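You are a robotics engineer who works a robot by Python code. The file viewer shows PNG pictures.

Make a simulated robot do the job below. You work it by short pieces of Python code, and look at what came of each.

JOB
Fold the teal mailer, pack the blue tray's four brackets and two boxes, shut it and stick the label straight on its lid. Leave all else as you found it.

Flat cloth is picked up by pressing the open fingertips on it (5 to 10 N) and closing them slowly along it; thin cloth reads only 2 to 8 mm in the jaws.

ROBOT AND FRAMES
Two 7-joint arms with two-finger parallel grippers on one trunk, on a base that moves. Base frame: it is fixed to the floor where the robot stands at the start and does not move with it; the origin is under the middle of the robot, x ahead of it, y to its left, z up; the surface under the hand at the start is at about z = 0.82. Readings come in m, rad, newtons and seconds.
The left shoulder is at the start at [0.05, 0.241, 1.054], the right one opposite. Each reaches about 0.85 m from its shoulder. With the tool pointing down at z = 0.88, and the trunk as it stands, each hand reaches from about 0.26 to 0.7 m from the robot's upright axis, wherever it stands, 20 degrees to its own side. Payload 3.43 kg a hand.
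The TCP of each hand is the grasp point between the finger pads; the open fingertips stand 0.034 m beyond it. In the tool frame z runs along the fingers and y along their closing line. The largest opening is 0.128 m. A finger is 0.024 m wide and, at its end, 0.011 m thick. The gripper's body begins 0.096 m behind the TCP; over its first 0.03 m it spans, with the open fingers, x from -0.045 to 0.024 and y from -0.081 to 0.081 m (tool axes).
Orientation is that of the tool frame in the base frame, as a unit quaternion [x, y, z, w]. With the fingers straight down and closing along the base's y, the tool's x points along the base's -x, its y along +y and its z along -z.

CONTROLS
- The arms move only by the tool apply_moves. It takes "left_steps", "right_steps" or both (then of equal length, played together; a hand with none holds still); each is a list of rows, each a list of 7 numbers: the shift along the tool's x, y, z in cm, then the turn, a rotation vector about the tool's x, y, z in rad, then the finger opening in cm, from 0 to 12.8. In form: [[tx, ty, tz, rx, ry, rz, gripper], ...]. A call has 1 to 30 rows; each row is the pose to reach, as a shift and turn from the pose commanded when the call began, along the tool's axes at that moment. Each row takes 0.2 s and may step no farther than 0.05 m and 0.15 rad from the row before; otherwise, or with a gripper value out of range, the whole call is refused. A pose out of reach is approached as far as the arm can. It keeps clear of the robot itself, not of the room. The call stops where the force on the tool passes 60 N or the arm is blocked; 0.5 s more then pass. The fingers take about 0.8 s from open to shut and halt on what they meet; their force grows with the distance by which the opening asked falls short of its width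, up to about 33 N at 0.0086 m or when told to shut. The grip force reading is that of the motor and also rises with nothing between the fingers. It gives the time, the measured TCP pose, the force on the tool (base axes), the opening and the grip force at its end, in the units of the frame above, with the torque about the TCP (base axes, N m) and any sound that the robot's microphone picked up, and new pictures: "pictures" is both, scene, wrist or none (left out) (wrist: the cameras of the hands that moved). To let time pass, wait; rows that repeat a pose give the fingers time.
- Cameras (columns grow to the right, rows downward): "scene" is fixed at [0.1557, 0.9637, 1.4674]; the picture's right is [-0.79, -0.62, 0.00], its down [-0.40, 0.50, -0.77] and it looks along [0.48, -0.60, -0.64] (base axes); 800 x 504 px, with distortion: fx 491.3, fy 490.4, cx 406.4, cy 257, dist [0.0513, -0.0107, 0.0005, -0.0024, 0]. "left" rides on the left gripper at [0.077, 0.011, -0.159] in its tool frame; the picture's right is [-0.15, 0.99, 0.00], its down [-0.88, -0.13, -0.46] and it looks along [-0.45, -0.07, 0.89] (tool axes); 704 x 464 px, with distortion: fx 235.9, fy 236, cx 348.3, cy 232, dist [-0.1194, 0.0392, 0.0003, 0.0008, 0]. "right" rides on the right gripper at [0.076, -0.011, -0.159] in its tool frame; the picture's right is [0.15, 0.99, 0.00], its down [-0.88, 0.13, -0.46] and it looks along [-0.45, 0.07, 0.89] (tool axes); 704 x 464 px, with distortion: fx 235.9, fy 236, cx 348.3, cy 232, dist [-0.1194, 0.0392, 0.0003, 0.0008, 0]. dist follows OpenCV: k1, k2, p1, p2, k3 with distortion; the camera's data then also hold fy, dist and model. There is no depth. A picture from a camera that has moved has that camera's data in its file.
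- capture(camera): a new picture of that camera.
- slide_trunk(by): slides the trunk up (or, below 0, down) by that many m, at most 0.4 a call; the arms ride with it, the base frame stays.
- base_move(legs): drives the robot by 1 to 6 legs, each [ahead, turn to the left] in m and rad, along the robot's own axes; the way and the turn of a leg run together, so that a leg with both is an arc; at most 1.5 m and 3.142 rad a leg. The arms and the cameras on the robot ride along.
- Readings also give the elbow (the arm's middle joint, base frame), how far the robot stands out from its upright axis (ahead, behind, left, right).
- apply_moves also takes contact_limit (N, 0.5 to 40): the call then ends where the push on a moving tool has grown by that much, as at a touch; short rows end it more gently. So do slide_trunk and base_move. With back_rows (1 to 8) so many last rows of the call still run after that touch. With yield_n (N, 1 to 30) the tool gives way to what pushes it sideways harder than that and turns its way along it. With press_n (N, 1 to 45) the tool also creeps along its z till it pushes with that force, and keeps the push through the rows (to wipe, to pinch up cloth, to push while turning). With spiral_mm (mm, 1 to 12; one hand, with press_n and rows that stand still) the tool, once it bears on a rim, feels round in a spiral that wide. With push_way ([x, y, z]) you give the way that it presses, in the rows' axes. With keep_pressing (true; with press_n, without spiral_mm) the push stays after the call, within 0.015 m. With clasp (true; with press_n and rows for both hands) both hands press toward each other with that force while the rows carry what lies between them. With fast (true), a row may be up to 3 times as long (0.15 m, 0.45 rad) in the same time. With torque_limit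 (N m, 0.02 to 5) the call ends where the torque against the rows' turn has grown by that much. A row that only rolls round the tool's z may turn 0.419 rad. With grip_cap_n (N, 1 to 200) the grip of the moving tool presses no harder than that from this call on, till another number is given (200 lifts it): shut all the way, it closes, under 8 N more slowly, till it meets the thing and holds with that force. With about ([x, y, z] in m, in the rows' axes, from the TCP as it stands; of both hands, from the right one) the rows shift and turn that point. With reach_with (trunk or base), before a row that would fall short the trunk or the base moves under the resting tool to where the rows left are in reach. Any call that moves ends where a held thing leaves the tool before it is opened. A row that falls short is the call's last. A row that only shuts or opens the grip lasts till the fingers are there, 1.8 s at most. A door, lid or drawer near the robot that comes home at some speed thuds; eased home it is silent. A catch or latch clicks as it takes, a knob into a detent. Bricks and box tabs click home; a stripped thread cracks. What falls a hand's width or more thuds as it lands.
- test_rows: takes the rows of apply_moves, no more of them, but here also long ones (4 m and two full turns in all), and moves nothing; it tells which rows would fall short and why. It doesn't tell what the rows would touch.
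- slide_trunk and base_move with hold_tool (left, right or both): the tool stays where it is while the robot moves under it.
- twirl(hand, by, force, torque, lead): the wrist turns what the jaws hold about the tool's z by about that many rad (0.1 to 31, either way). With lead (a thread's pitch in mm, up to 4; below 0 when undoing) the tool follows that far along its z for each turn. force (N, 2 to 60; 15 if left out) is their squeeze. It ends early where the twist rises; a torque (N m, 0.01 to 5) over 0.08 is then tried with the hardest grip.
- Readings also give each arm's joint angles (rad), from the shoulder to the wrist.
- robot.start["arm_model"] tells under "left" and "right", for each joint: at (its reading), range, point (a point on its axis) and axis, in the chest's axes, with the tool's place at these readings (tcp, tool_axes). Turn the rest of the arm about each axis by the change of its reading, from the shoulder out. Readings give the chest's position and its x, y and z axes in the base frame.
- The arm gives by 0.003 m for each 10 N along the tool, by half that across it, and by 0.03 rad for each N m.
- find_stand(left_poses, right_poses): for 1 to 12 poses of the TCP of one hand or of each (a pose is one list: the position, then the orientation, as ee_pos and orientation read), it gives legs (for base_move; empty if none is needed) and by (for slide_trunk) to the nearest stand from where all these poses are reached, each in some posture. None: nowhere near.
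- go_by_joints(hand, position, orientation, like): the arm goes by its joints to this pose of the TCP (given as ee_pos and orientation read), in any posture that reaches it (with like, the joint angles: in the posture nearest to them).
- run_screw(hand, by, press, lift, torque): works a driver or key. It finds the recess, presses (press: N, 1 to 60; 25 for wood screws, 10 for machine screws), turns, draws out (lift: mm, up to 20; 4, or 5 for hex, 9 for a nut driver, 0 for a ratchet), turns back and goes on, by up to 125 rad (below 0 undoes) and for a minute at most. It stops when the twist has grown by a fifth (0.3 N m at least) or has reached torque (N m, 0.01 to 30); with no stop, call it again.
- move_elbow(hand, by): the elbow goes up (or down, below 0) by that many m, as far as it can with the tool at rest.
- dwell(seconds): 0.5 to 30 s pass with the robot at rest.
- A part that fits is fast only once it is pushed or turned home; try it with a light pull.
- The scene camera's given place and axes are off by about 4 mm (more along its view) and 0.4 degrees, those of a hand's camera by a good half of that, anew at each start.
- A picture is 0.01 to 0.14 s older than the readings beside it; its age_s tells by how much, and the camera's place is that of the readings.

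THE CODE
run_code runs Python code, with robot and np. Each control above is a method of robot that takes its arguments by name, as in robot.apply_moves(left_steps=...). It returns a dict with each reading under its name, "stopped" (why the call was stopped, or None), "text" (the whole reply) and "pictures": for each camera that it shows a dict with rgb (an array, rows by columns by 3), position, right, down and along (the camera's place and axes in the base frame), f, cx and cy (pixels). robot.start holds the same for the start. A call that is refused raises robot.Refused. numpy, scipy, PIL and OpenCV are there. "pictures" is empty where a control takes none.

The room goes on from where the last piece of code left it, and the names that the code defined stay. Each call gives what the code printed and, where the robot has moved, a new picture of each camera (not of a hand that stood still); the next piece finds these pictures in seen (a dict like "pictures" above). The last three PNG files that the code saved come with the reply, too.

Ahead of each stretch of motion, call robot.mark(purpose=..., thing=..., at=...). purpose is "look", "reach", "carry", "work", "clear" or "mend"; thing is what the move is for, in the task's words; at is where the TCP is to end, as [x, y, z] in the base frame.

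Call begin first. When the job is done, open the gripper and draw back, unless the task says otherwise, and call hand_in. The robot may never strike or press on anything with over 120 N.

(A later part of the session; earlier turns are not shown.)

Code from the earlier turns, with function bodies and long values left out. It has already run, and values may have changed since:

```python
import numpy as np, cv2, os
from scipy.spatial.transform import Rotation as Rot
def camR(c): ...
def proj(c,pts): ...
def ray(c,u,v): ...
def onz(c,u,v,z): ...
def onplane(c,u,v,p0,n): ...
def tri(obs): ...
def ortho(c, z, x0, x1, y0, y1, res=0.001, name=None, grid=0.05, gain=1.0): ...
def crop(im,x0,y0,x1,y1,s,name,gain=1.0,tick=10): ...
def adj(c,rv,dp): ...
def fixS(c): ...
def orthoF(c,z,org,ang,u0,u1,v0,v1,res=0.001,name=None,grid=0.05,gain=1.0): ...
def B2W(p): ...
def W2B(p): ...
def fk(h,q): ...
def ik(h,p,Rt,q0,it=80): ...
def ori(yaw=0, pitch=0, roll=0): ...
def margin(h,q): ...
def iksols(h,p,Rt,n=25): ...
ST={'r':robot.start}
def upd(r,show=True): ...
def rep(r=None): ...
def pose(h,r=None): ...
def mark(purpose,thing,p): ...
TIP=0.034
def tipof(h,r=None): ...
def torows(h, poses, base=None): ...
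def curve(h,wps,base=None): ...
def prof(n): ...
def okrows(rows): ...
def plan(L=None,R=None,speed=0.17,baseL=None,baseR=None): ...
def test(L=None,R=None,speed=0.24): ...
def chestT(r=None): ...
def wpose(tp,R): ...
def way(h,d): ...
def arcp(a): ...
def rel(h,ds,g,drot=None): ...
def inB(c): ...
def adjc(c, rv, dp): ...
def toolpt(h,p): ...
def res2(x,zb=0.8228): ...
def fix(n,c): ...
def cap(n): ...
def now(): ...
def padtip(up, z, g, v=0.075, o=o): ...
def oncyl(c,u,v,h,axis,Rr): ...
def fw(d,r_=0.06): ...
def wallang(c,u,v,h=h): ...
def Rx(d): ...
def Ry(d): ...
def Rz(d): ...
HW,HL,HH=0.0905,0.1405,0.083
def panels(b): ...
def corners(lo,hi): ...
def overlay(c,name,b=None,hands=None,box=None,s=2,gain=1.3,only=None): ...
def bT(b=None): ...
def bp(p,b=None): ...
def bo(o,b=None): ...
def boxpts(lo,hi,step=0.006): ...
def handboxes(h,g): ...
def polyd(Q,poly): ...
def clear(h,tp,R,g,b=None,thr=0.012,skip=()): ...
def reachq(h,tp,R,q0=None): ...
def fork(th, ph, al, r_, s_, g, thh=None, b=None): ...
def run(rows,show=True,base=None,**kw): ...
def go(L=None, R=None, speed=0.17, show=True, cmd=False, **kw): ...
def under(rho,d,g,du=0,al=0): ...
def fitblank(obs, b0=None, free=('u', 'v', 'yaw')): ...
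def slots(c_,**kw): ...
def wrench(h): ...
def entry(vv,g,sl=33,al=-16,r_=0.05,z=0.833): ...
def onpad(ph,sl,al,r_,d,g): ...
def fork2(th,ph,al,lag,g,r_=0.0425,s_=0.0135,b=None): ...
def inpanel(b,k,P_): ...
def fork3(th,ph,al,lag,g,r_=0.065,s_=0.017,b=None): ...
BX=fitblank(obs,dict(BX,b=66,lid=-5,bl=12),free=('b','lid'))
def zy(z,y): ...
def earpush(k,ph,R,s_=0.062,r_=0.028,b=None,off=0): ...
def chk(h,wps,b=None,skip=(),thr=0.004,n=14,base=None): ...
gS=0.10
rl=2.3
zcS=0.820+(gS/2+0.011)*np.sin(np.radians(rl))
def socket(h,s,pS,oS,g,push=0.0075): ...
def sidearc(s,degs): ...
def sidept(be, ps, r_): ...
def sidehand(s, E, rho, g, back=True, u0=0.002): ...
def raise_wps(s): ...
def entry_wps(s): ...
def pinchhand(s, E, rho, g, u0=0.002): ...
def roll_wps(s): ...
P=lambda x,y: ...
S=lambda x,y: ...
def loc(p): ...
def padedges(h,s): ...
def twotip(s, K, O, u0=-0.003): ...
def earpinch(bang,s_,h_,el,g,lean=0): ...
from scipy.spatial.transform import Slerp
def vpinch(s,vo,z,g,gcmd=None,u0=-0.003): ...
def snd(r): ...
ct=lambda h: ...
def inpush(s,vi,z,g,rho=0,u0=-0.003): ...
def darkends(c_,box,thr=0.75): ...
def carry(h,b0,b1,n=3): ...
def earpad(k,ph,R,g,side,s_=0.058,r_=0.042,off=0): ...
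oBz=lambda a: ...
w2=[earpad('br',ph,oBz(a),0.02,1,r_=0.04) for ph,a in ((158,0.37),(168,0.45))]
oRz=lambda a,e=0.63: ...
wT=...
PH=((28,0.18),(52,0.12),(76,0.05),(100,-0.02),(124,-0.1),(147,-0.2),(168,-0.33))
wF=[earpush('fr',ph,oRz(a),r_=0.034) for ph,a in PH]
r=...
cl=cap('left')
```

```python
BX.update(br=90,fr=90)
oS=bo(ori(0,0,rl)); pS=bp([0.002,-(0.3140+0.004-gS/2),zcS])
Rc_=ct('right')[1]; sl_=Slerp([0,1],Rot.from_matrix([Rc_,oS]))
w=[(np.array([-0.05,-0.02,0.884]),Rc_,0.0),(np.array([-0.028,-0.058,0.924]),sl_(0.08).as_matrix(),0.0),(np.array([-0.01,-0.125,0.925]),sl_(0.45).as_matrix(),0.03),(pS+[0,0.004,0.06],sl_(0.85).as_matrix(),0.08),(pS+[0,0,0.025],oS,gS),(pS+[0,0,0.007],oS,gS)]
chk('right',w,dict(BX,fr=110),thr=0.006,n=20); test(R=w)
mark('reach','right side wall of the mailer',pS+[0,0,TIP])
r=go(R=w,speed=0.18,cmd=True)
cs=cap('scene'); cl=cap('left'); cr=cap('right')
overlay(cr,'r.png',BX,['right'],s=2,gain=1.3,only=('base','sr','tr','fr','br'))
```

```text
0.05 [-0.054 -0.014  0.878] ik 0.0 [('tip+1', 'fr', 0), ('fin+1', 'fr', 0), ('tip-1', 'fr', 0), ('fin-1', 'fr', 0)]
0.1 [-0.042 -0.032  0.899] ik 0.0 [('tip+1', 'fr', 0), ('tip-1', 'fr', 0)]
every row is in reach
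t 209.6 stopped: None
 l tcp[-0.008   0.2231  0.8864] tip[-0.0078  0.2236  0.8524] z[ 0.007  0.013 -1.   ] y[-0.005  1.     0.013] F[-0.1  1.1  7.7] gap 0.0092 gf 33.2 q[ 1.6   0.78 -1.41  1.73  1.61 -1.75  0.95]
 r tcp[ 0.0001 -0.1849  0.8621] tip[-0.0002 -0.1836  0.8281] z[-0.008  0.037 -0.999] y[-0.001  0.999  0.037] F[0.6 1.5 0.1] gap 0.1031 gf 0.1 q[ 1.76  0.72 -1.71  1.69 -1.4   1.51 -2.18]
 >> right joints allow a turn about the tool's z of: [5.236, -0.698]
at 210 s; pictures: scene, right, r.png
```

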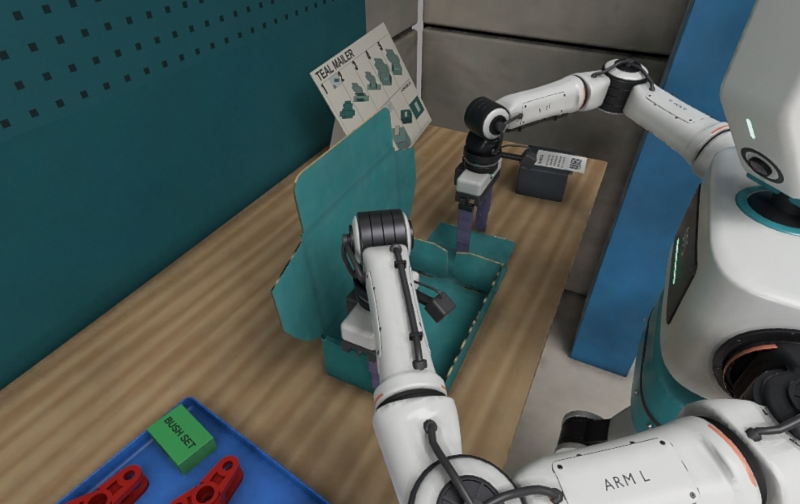

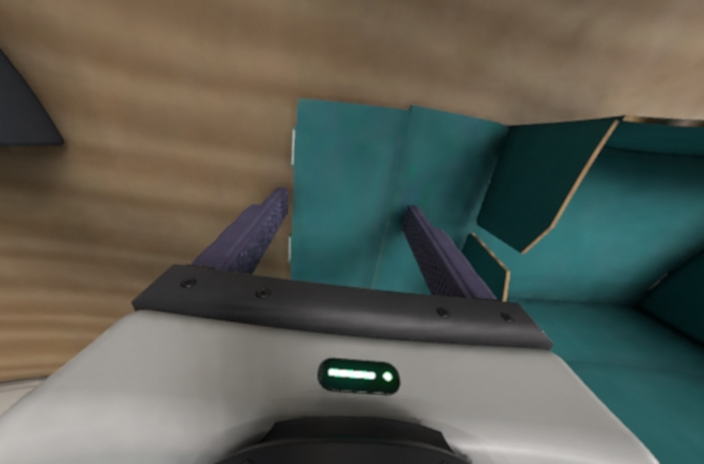

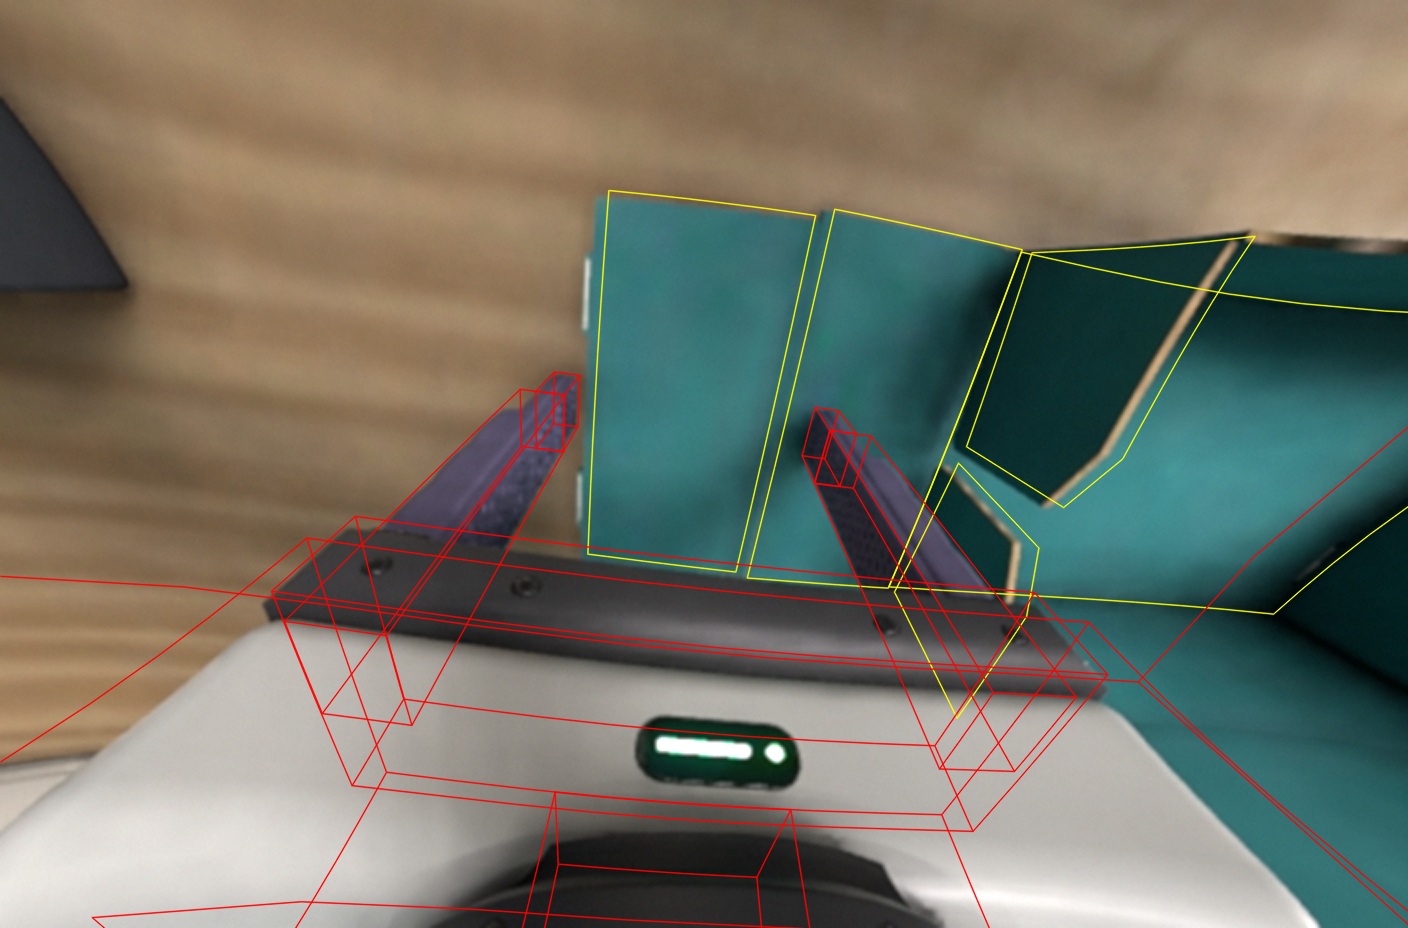

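```python
crop(cr['rgb'],270,85,430,290,6,'r.png',1.6)
obs=[(cr,'tr',(0.08,-0.085),(298.3,98.5)),(cr,'sr',(0.084,-0.0915),(411,105.3)),(cr,'base',(-HW,-HL-.002),(508,126))]
print([proj(cr,panels(BX)[k][1]+panels(BX)[k][0]@[*xy,0]) for _,k,xy,_2 in obs])
b=fitblank(obs)
print('edge',onz(cr,293.5,205,0.823),onz(cr,298.3,98.5,0.823),onz(cr,290.5,275,0.823))
print(ST['r']['right_finger_gap'],tipof('right'))
```

```text
[array([[303.7473,  94.5166]]), array([[416.639 , 103.9037]]), array([[509.9711, 125.3459]])]
{'u': np.float64(-0.0016), 'v': np.float64(0.0829), 'yaw': np.float64(0.8682)} res [ 0.7 -0.   0.9  0.3 -1.8 -0.7]
edge [ 0.0052 -0.2311  0.823 ] [-0.0817 -0.2324  0.823 ] [ 0.0836 -0.2314  0.823 ]
0.1031 [-0.0002 -0.1836  0.8281]
at 210 s; pictures: r.png
```

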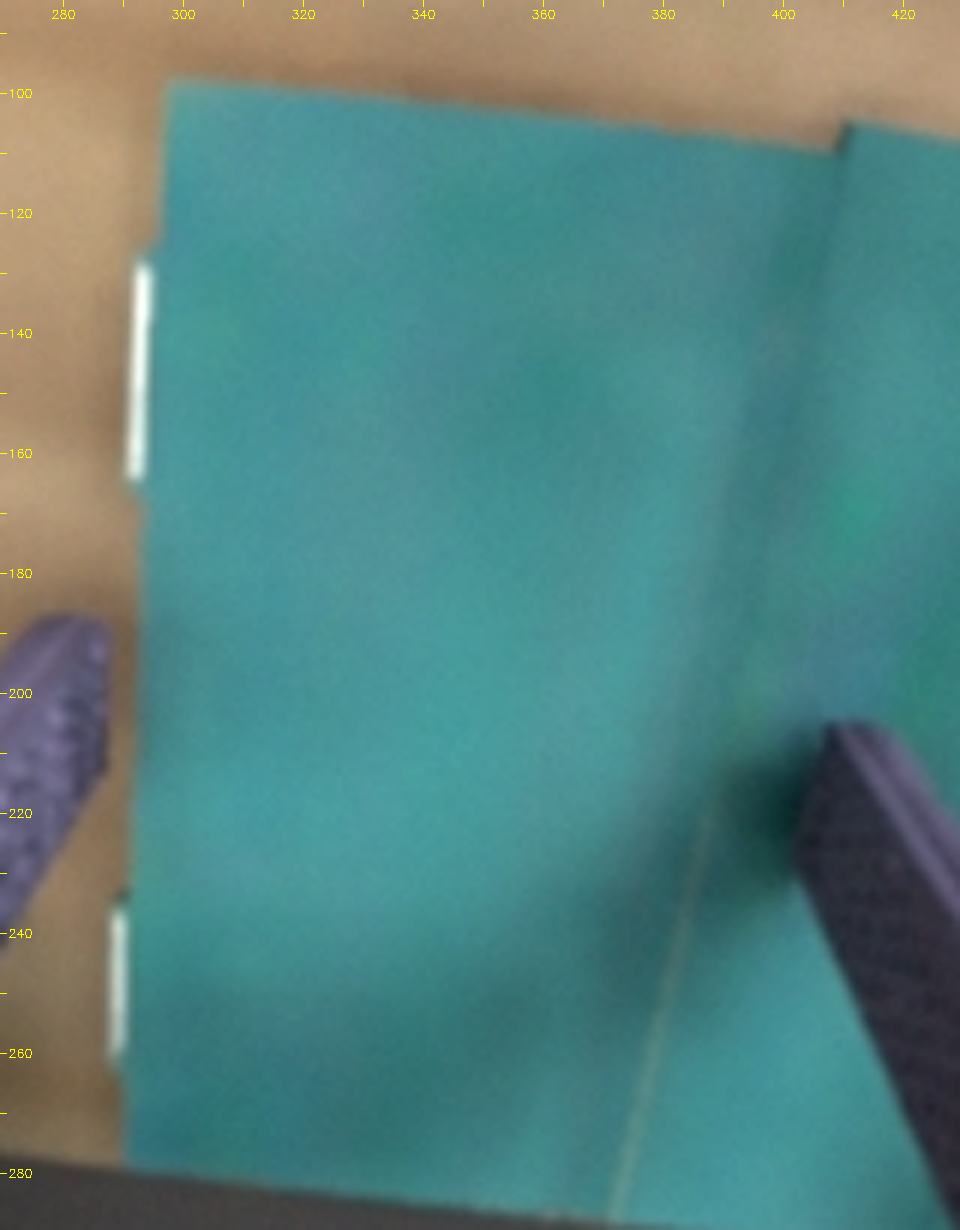

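```python
BX.update(u=-0.001,v=0.0822,yaw=0.6)
oS=bo(ori(0,0,rl)); pS=bp([0.002,-(0.3140+0.0035-gS/2),zcS])
mark('work','right side wall of the mailer',pS+[0,0,TIP])
f_=socket('right',-1,pS,oS,gS,push=0.0085); print('push',f_)
if 4<f_<11:
    degs=[1.5,5,10,17,24,31,38,45,52,60,68,76,83,88]
    ds=sidearc(-1,degs); gs=[gS]*9+[0.09,0.08,0.07,0.06,0.05]
    Rn=pose('right')[1]; rows=[]
    for d,g_,a in zip(ds,gs,degs):
        d=d+np.array([0,-(gS-g_)/2,0])-np.array([0,0.004,0.004])*np.clip((a-55)/30,0,1)
        rows+=rel('right',[d],g_)
    mark('work','right side wall of the mailer',pose('right')[0]+d)
    run({'right':rows})
cs=cap('scene'); cl=cap('left'); cr=cap('right')
overlay(cr,'r.png',dict(BX,tr=88),['right'],s=2,gain=1.3,only=('base','sr','tr'))
```

```text
t 210.9 stopped: stopped in row 4 (right hand): the force on the tool changed by as much as was asked; the commanded pose now lies on the row's line, as far along as the tool got
 l tcp[-0.0081  0.2232  0.8864] tip[-0.0079  0.2235  0.8524] z[ 0.007  0.007 -1.   ] y[-0.009  1.     0.007] F[-0.6 -0.2  0.5] gap 0.0092 gf 33.3 q[ 1.6   0.78 -1.41  1.73  1.61 -1.75  0.95]
 r tcp[ 0.0028 -0.1844  0.8564] tip[ 0.0029 -0.1829  0.8224] z[ 0.003  0.044 -0.999] y[-0.007  0.999  0.044] F[-0.5  0.5  0.4] gap 0.1003 gf 0.1 q[ 1.75  0.72 -1.71  1.69 -1.42  1.5  -2.19]
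 >> right joints allow a turn about the tool's z of: [5.236, -0.698] | stopped in row 4 (right hand): the force on the tool changed by as much as was asked; the commanded pose now lies on the row's line, as far along as the tool got
t 211.8 stopped: None
 l tcp[-0.0064  0.2247  0.8879] tip[-0.0061  0.225   0.8539] z[ 0.007  0.009 -1.   ] y[-0.009  1.     0.009] F[-0.7  5.3  1. ] gap 0.0091 gf 33.7 q[ 1.6   0.79 -1.4   1.73  1.61 -1.75  0.95]
 r tcp[ 0.0046 -0.179   0.8567] tip[ 0.0046 -0.1778  0.8227] z[ 0.002  0.036 -0.999] y[-0.007  0.999  0.036] F[ 0.3 -6.7  0.9] gap 0.1013 gf 3.1 q[ 1.75  0.7  -1.71  1.68 -1.42  1.5  -2.18]
 >> right joints allow a turn about the tool's z of: [5.236, -0.698]
push 6.7392196779558144
t 215.1 stopped: None
 l tcp[-0.0059  0.2239  0.887 ] tip[-0.0057  0.2241  0.853 ] z[ 0.007  0.007 -1.   ] y[-0.009  1.     0.007] F[ 0.3 -0.3 -0.7] gap 0.0091 gf 33.0 q[ 1.6   0.78 -1.41  1.73  1.61 -1.75  0.95]
 r tcp[ 0.0025 -0.127   0.9386] tip[ 0.0024 -0.1255  0.9046] z[-0.004  0.043 -0.999] y[-0.009  0.999  0.043] F[-0.2  0.3 -0.5] gap 0.0505 gf 0.1 q[ 1.86  0.55 -1.61  1.58 -1.3   1.64 -2.11]
 >> right joints allow a turn about the tool's z of: [5.411, -0.873]
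at 215 s; pictures: scene, right, r.png
```

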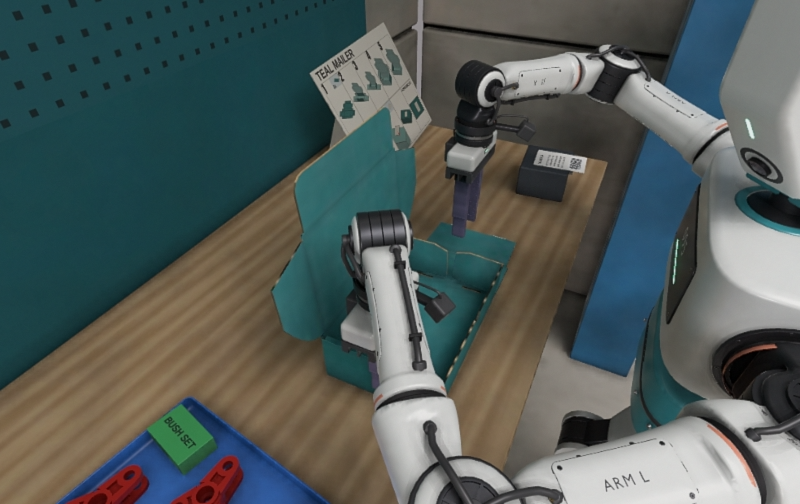

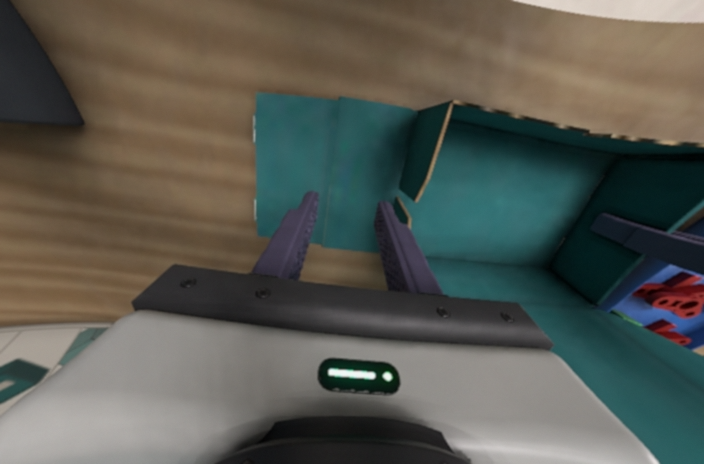

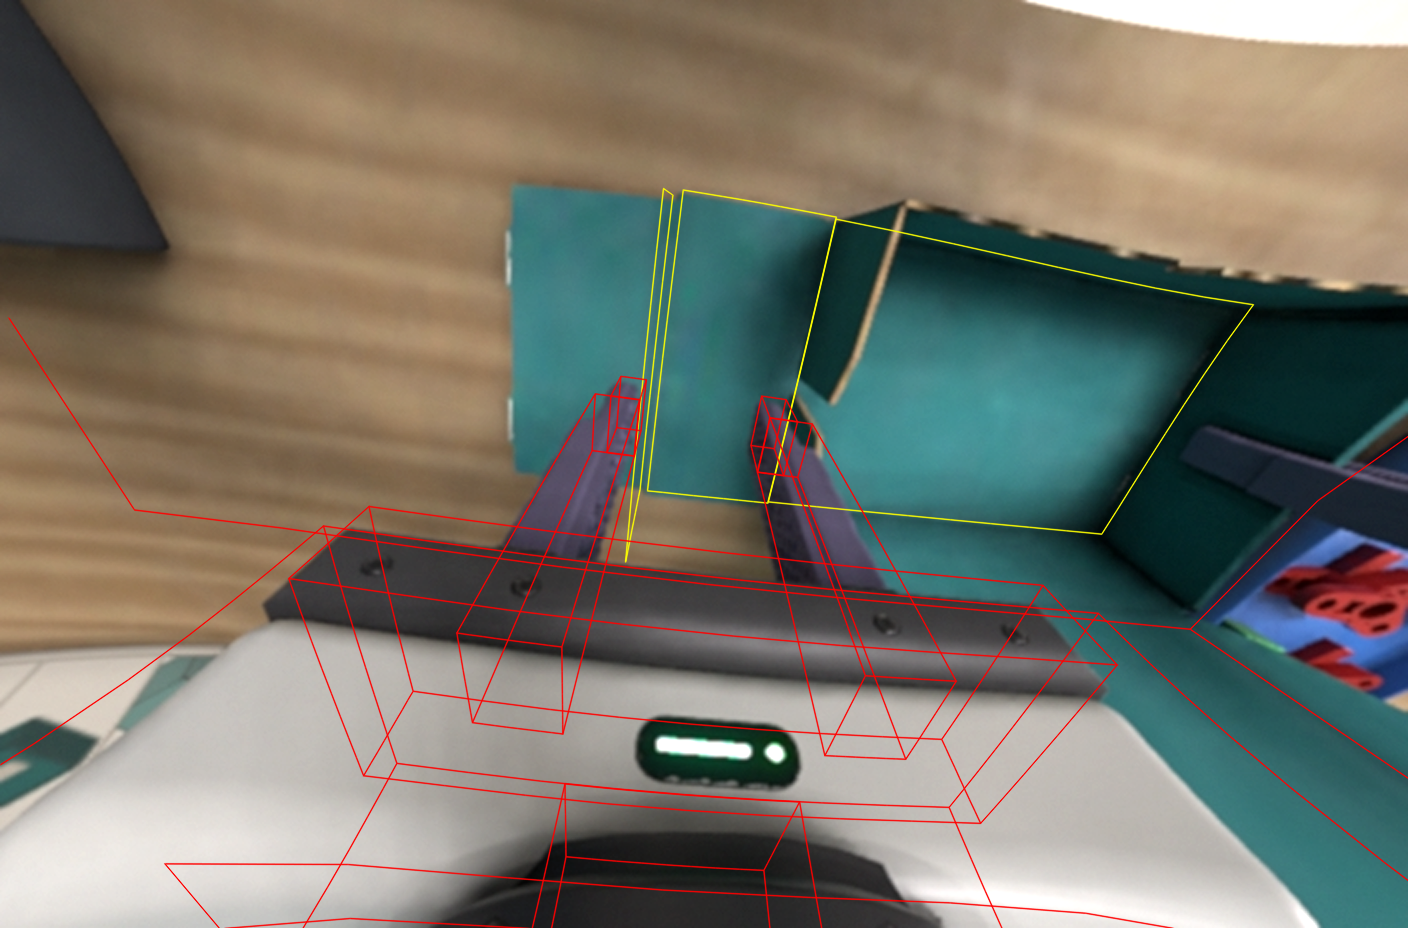

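```python
R5=cr
crop(cs['rgb'],505,130,605,210,12,'s.png',1.6)
crop(cr['rgb'],0,0,130,140,7,'r.png',2.0)
print('near back bottom corner',onz(cr,84,124,0.82), 'scene',onz(cs,516.5,193.3,0.82),onz(cs,561.5,200.5,0.82))
```

```text
near back bottom corner [-0.0241 -0.4249  0.82  ] scene [-0.0294 -0.4238  0.82  ] [-0.1336 -0.44    0.82  ]
at 215 s; pictures: s.png, r.png
```

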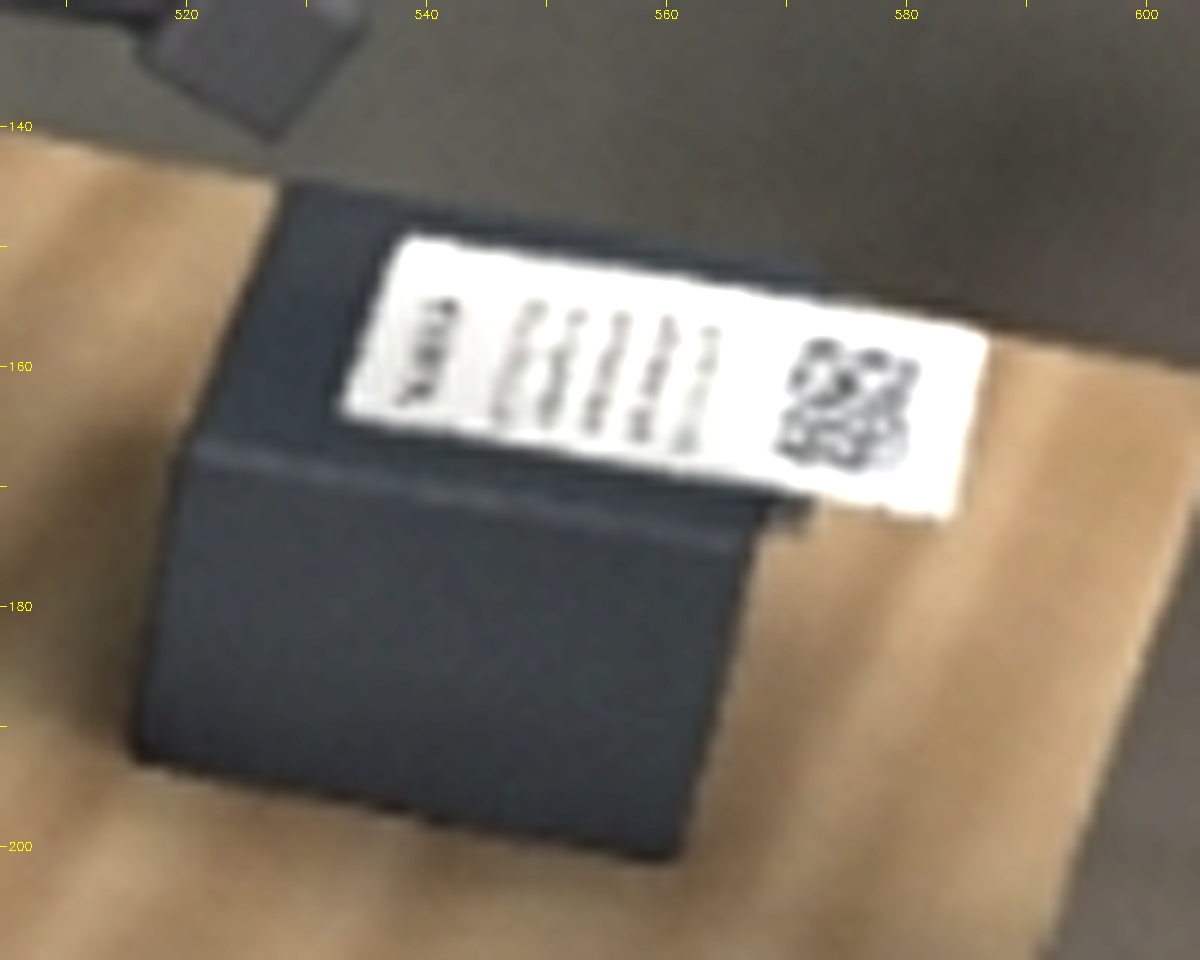

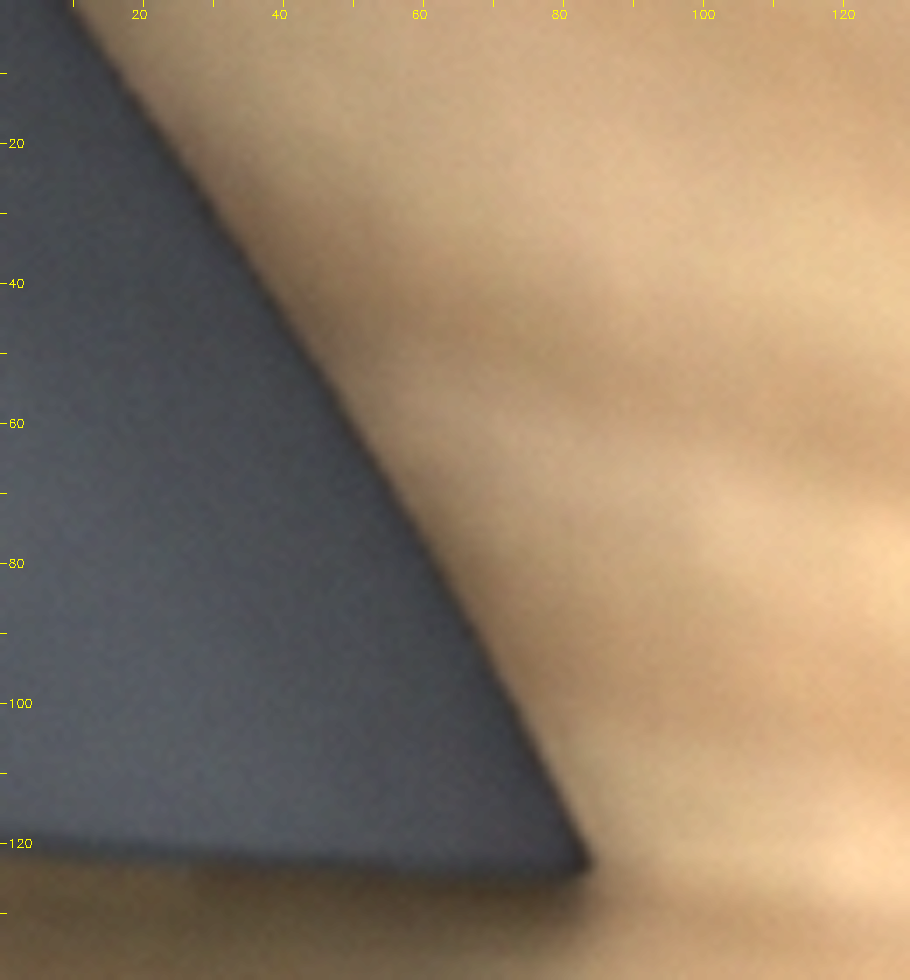

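```python
BX.update(u=0.0008,v=0.083,yaw=0.6)
tl0=tipof('left'); Rl0=bo(ori(0,0,0)); Rl0=Rz(0.4)@ori(0,0,0)
piv=bp([-0.007,0.1455,0.820])
def tipL(a,dz=0): return (piv+Rx(-a)@(tl0-piv)+[0,0,dz],Rx(-a)@Rl0,0.0)
wR=[(bp([0.002,-0.29,0.912]),bo(ori(0,0,16)),0.02),sidehand(-1,(0.326,0.885),32,0.0),sidehand(-1,(0.326,0.842),40,0.0)]
mark('mend','right side wall of the mailer',wR[-1][0]-TIP*wR[-1][1][:,2])
r=go(L=[tipL(1.5,0.0005),tipL(7.5,0.002)],R=wR,speed=0.15)
print(wrench('left'))
cs=cap('scene'); cl=cap('left'); cr=cap('right')
overlay(cr,'r.png',BX,['right'],box=(200,60,560,320),s=3.5,gain=1.3,only=('base','sr','tr'))
crop(cs['rgb'],400,170,560,310,7,'s.png',1.5)
```

```text
t 217.2 stopped: None
 l tcp[-0.0061  0.2317  0.8878] tip[-0.0064  0.2276  0.8541] z[-0.007 -0.122 -0.993] y[-0.002  0.993 -0.122] F[-1.   0.2  0.2] gap 0.0091 gf 33.4 q[ 1.56  0.87 -1.35  1.71  1.68 -1.69  0.86]
 r tcp[ 0.0061 -0.2747  0.8632] tip[ 0.0061 -0.2529  0.8372] z[-0.001  0.643 -0.766] y[-0.012  0.766  0.643] F[-0.9  0.1  0.6] gap 0.0001 gf 23.9 q[ 1.49  1.14 -1.51  1.5  -0.94  1.33 -2.89]
 >> left joints allow a turn about the tool's z of: [3.84, -2.094] | right joints allow a turn about the tool's z of: [6.109, -0.175]
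(array([-0.976 ,  0.2179,  0.2   ]), array([0.1551, 0.0064, 0.04  ]))
at 217 s; pictures: scene, right, left, r.png, s.png
```

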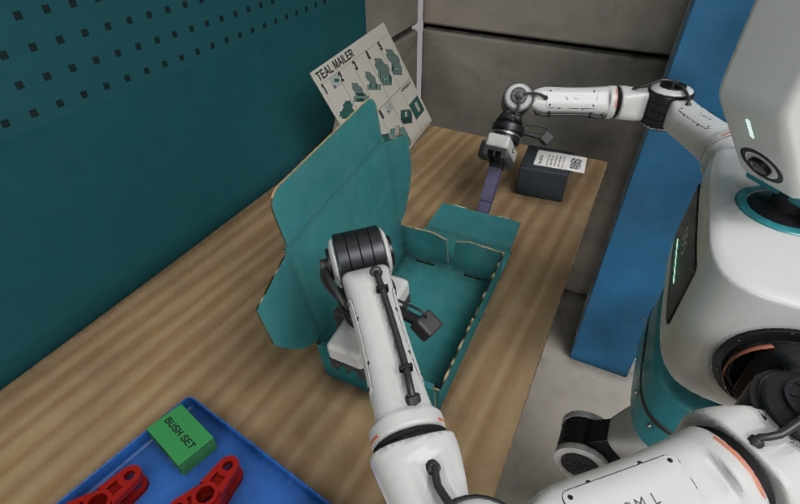

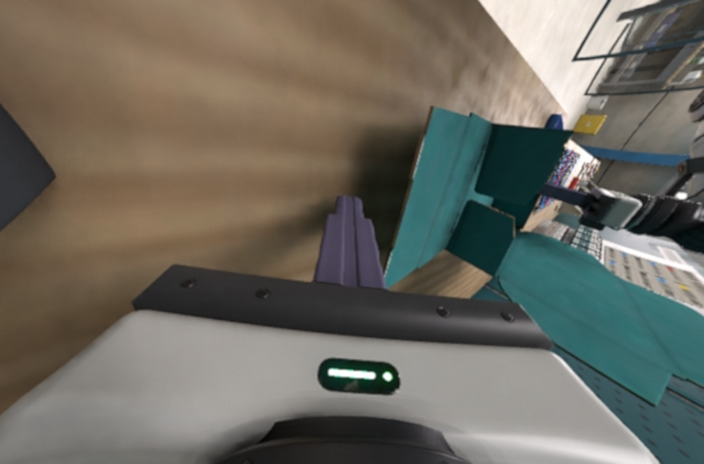

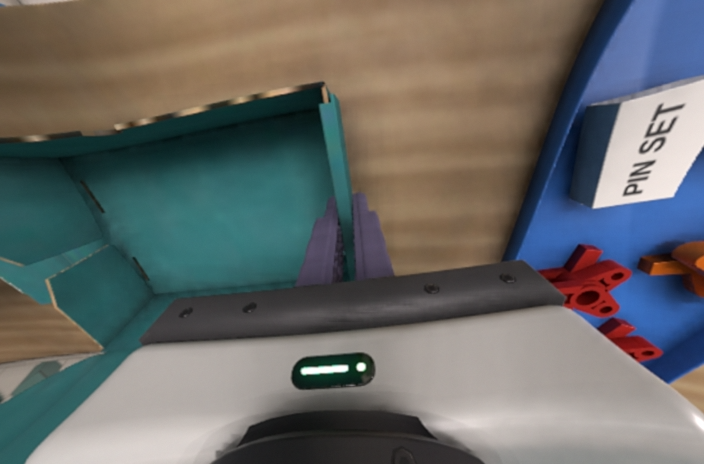

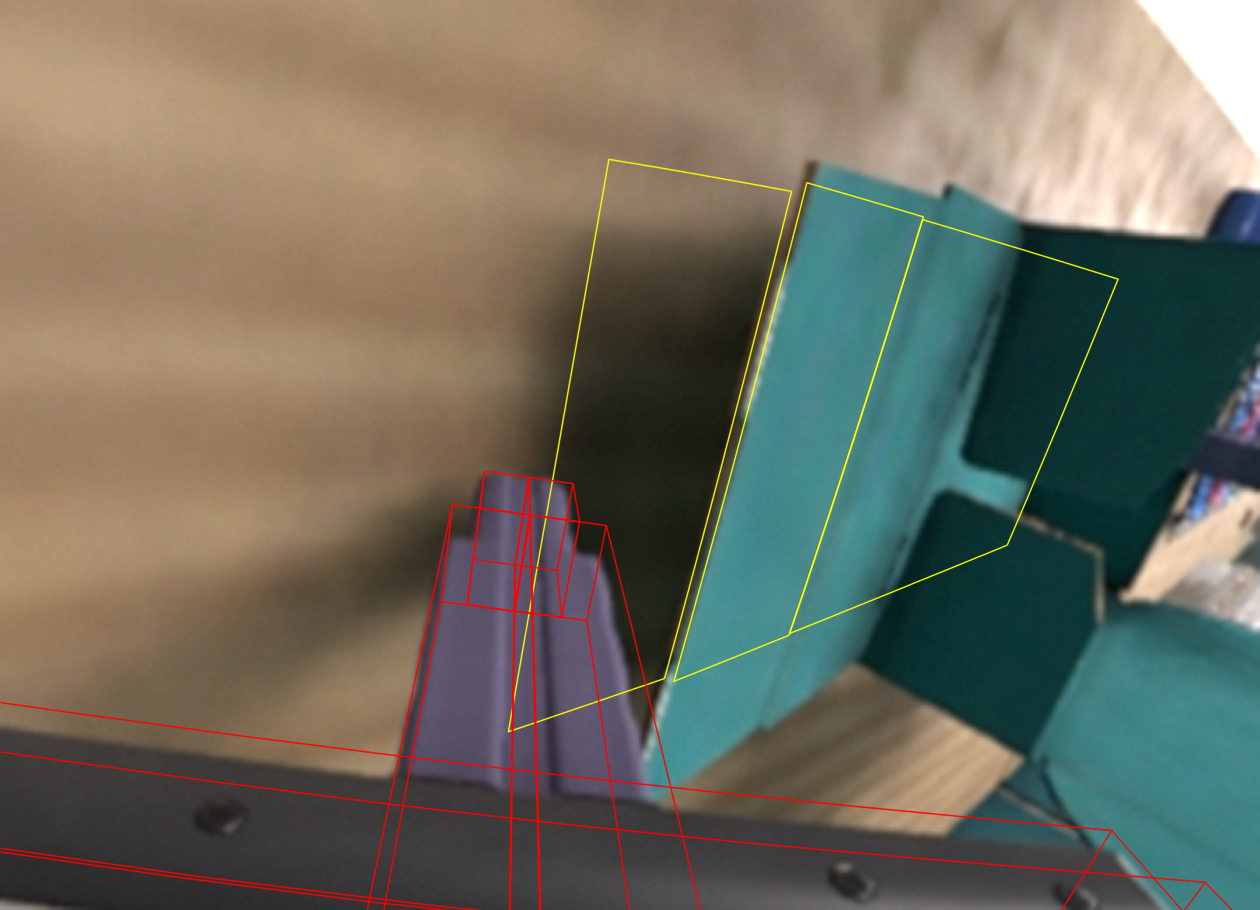

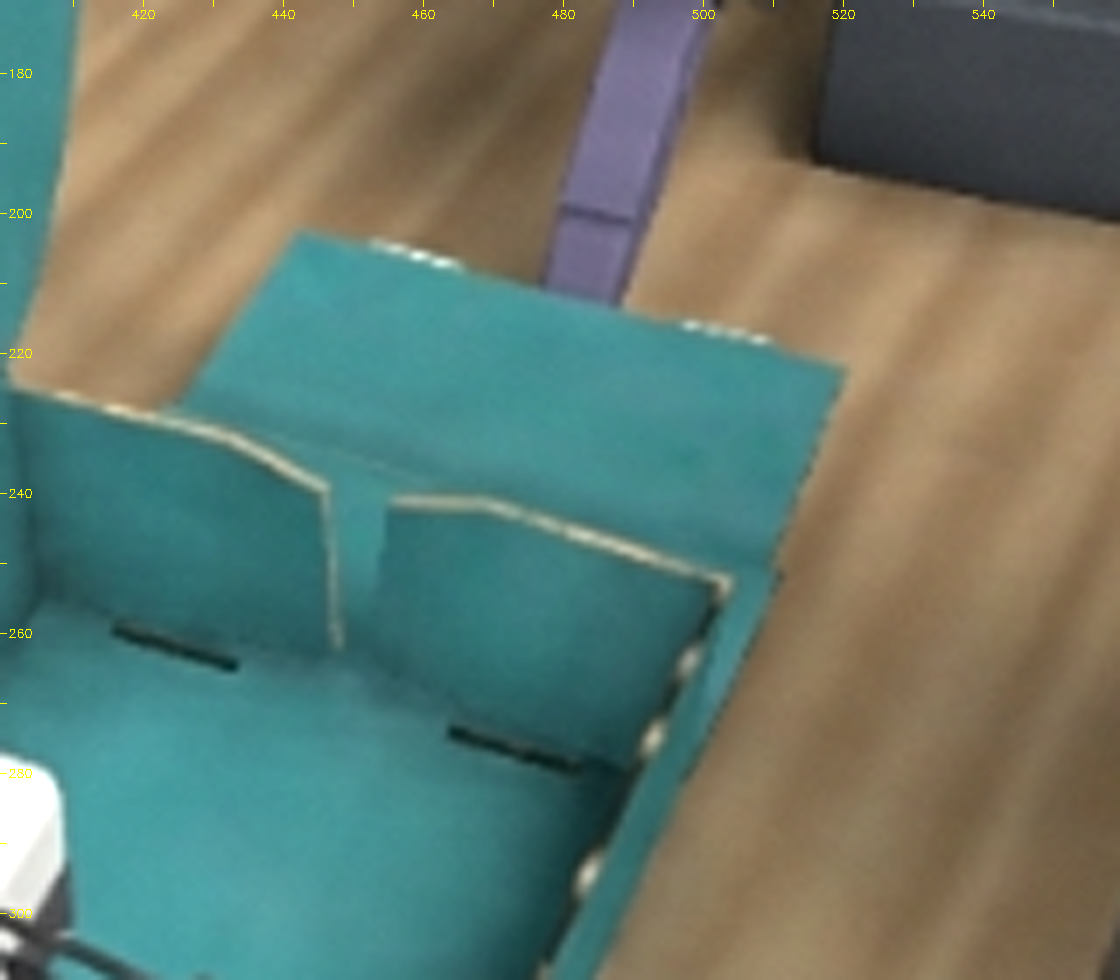

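```python
p,res=tri([(cr,433,106.5),(cs,520.3,222.5)]); print(loc(p),res)
w=[sidehand(-1,(0.312,0.848),40,0.0),sidehand(-1,(0.299,0.857),40,0.0)]
mark('reach','right side wall of the mailer',w[-1][0]-TIP*w[-1][1][:,2])
r=go(R=w,speed=0.06,cmd=True,show=False)
w=[sidehand(-1,(0.294,0.862),40,0.0),sidehand(-1,(0.288,0.870),41,0.0)]
mark('work','right side wall of the mailer',w[-1][0]-TIP*w[-1][1][:,2])
r=go(L=[tipL(1.0,0.0),tipL(-1.6,-0.007)],R=w,speed=0.05,cmd=True)
print(wrench('left'))
cs=cap('scene'); cl=cap('left'); cr=cap('right')
b=dict(BX,sr=15,tr=14)
overlay(cr,'r.png',b,['right'],box=(250,60,610,320),s=3.5,gain=1.3,only=('base','sr','tr'))
overlay(cs,'s.png',b,None,box=(400,170,560,310),s=7,gain=1.3,only=('base','sr','tr'))
```

```text
[-0.0892 -0.3101  0.0551] [array([-0. ,  0.3]), array([0.1, 0. ])]
t 219.8 stopped: None
 l tcp[-0.0069  0.2221  0.8882] tip[-0.0067  0.2226  0.8542] z[ 0.006  0.013 -1.   ] y[-0.001  1.     0.013] F[-1.2  6.6 12.6] gap 0.0092 gf 32.9 q[ 1.59  0.78 -1.4   1.72  1.6  -1.76  0.95]
 r tcp[ 0.0065 -0.237   0.8904] tip[ 0.0065 -0.2146  0.8648] z[ 0.002  0.657 -0.754] y[-0.01   0.754  0.657] F[ 0.3 -1.7 -0.3] gap 0.0001 gf 24.0 q[ 1.52  1.11 -1.48  1.56 -0.94  1.31 -2.76]
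 >> left joints allow a turn about the tool's z of: [3.84, -1.92] | right joints allow a turn about the tool's z of: [6.109, -0.175]
(array([-1.1867,  6.6175, 12.6   ]), array([-0.6672, -0.097 , -0.09  ]))
at 220 s; pictures: scene, right, left, r.png, s.png
```

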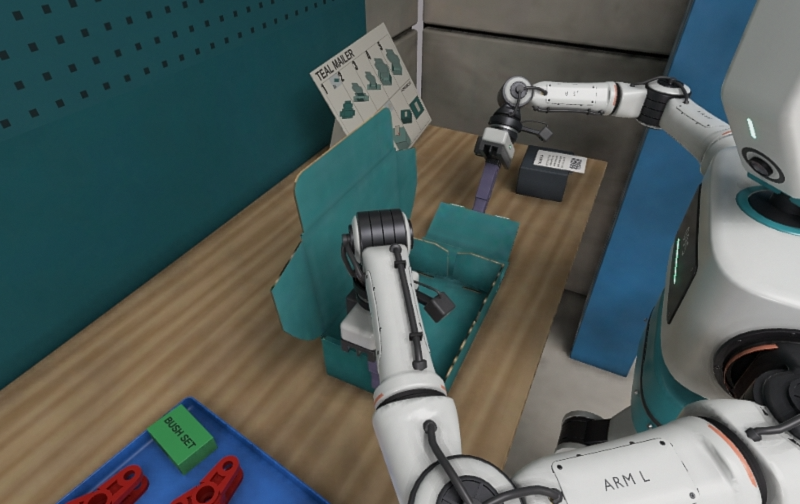

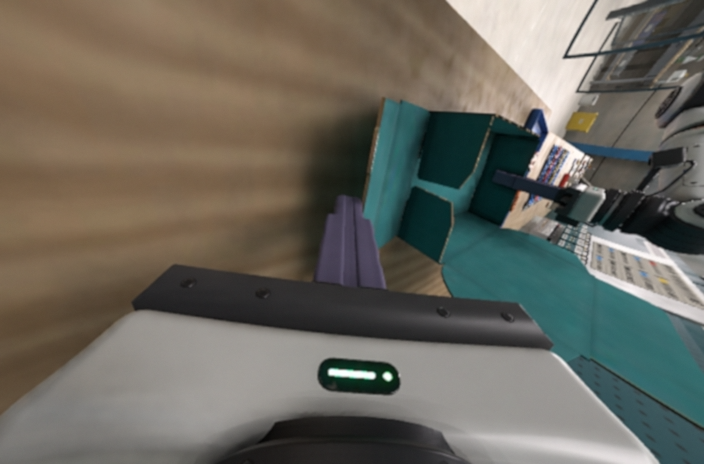

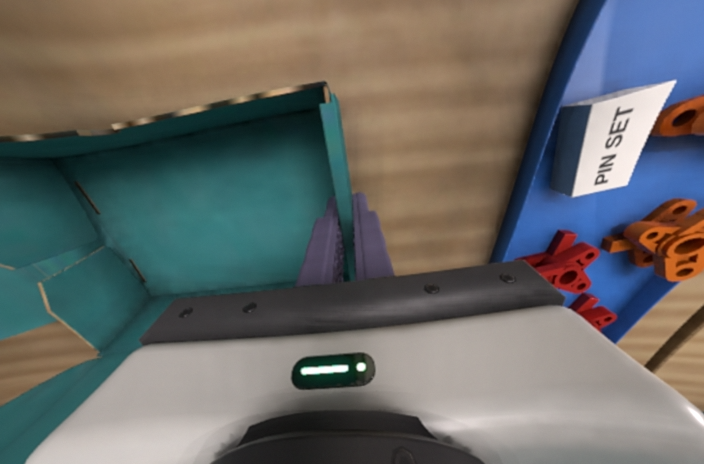

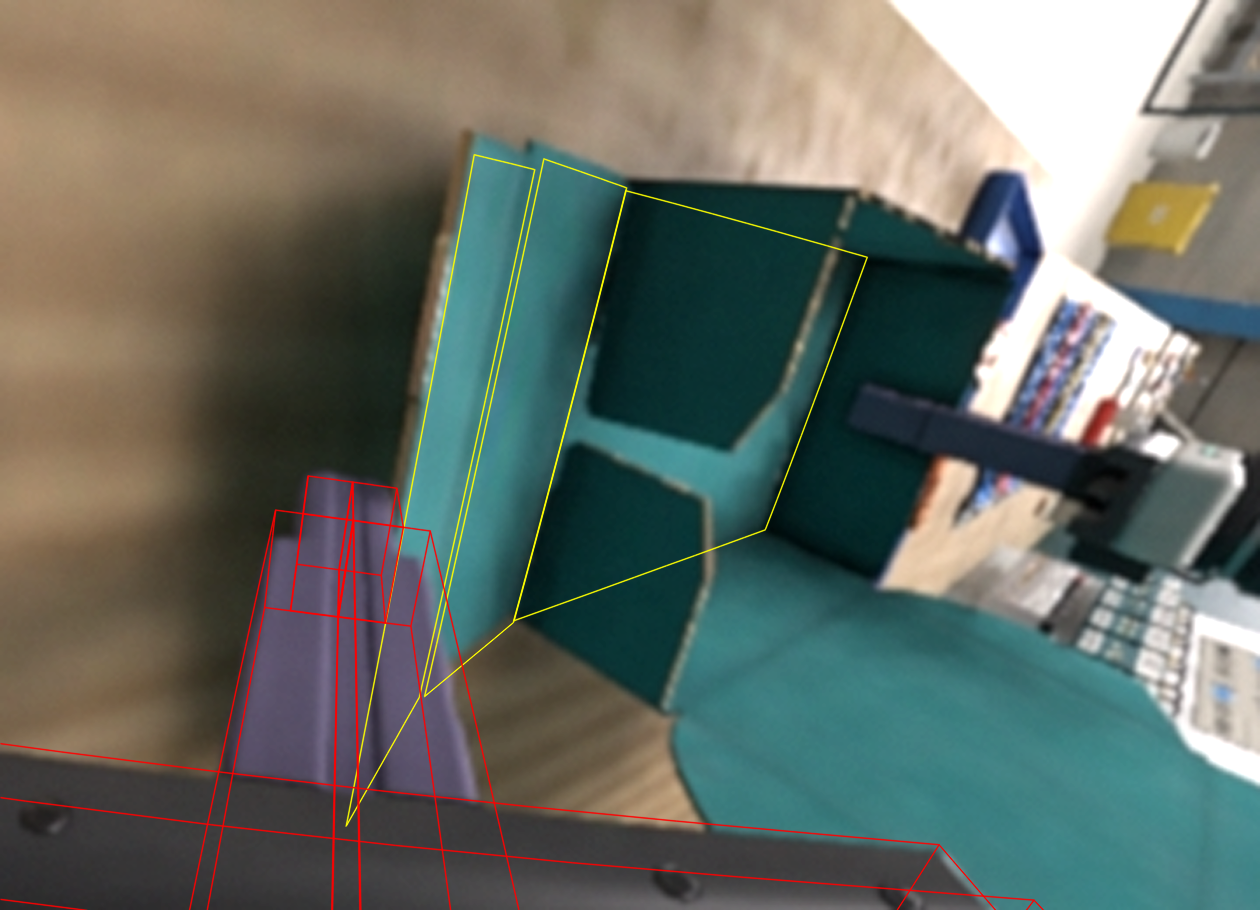

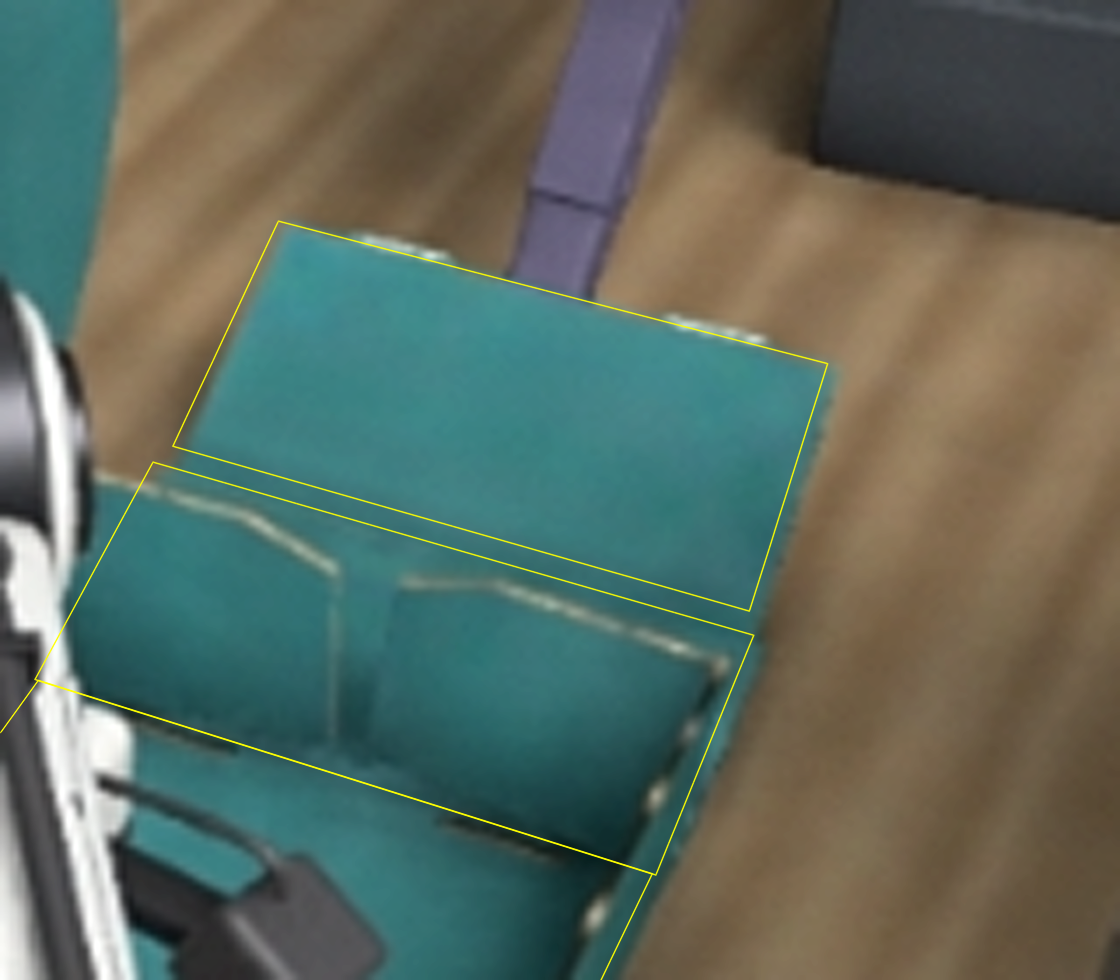

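```python
S7=lambda x,y:(400+x/7-0.43,170+y/7-0.43); R35=lambda x,y:(250+x/3.5-0.36,60+y/3.5-0.36)
obs=slots(cs,BRb=S7(112,716),BRf=S7(236,753),FRb=S7(443,817),FRf=S7(570,860))+slots(cl,FRf=(76.5,181),FRb=(99.5,214),BRf=(131,259),BRb=(146,282))
obs+=[(cr,'sr',(0.084,-0.0915),R35(531,141)),(cs,'tr',(0.08,-0.085),S7(842,372)),(cs,'tr',(0.08,0.085),S7(291,226))]
b=fitblank(obs,dict(BX,sr=15,tr=14),('u','v','yaw','sr','tr')); BX.update(u=b['u'],v=b['v'],yaw=b['yaw'])
def raise2(s):
    return [sidehand(s,sidept(be,ps,r_),rho,g_) for be,ps,r_,rho,g_ in((15,34,0.068,41,0.0),(35,40,0.059,42,0.015),(60,43,0.056,44,0.045),(80,45,0.06,44,0.07),(90,50,0.071,42,0.084))]
w=raise2(-1)
for x,(be,ps) in zip(w,((15,34),(35,40),(60,43),(80,45),(90,50))): print(np.round(x[0],3),clear('right',*x,dict(BX,sr=be,tr=ps),0.008))
test(R=w)
mark('work','right side wall of the mailer',w[-1][0]-TIP*w[-1][1][:,2])
r=go(R=w,speed=0.08,cmd=True)
cs=cap('scene'); cl=cap('left'); cr=cap('right')
b=dict(BX,sr=90,tr=50)
overlay(cr,'r.png',b,['right'],box=(200,20,600,320),s=3.2,gain=1.3,only=('base','sr','tr'))
overlay(cs,'s.png',b,None,box=(380,170,560,330),s=6,gain=1.3,only=('base','sr','tr'))
```

```text
{'u': np.float64(0.001), 'v': np.float64(0.0844), 'yaw': np.float64(-0.4359), 'sr': np.float64(10.4521), 'tr': np.float64(25.657)} res [ 0.3  0.5 -0.6  0.8 -1.1  1.3 -0.9  1.2 -0.5  0.2  0.  -0.  -1.3 -0.2 -0.9 -0.1  0.1  0.4 -0.5  0.3 -0.3 -0.1]
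[ 0.001 -0.2    0.891] [('tip+1', 'tr', 0)]
[ 0.001 -0.163  0.921] [('tip+1', 'tr', 0)]
[ 0.001 -0.116  0.935] [('tip+1', 'tr', 0)]
[ 0.002 -0.072  0.931] [('tip+1', 'tr', 0)]
[ 0.002 -0.042  0.926] [('tip+1', 'tr', 0)]
every row is in reach
t 223.3 stopped: None
 l tcp[-0.0069  0.2219  0.8882] tip[-0.0067  0.2224  0.8542] z[ 0.006  0.013 -1.   ] y[-0.001  1.     0.013] F[-0.7  4.7 12.2] gap 0.0092 gf 32.9 q[ 1.59  0.78 -1.4   1.72  1.6  -1.76  0.95]
 r tcp[ 0.0016 -0.0664  0.9536] tip[ 0.002  -0.0436  0.9284] z[ 0.012  0.672 -0.74 ] y[0.005 0.74  0.673] F[ 0.1 -1.8  1. ] gap 0.0866 gf 0.1 q[ 1.67  0.8  -1.5   1.7  -1.02  1.12 -2.3 ]
 >> right joints allow a turn about the tool's z of: [5.934, -0.698]
at 223 s; pictures: scene, right, r.png, s.png
```

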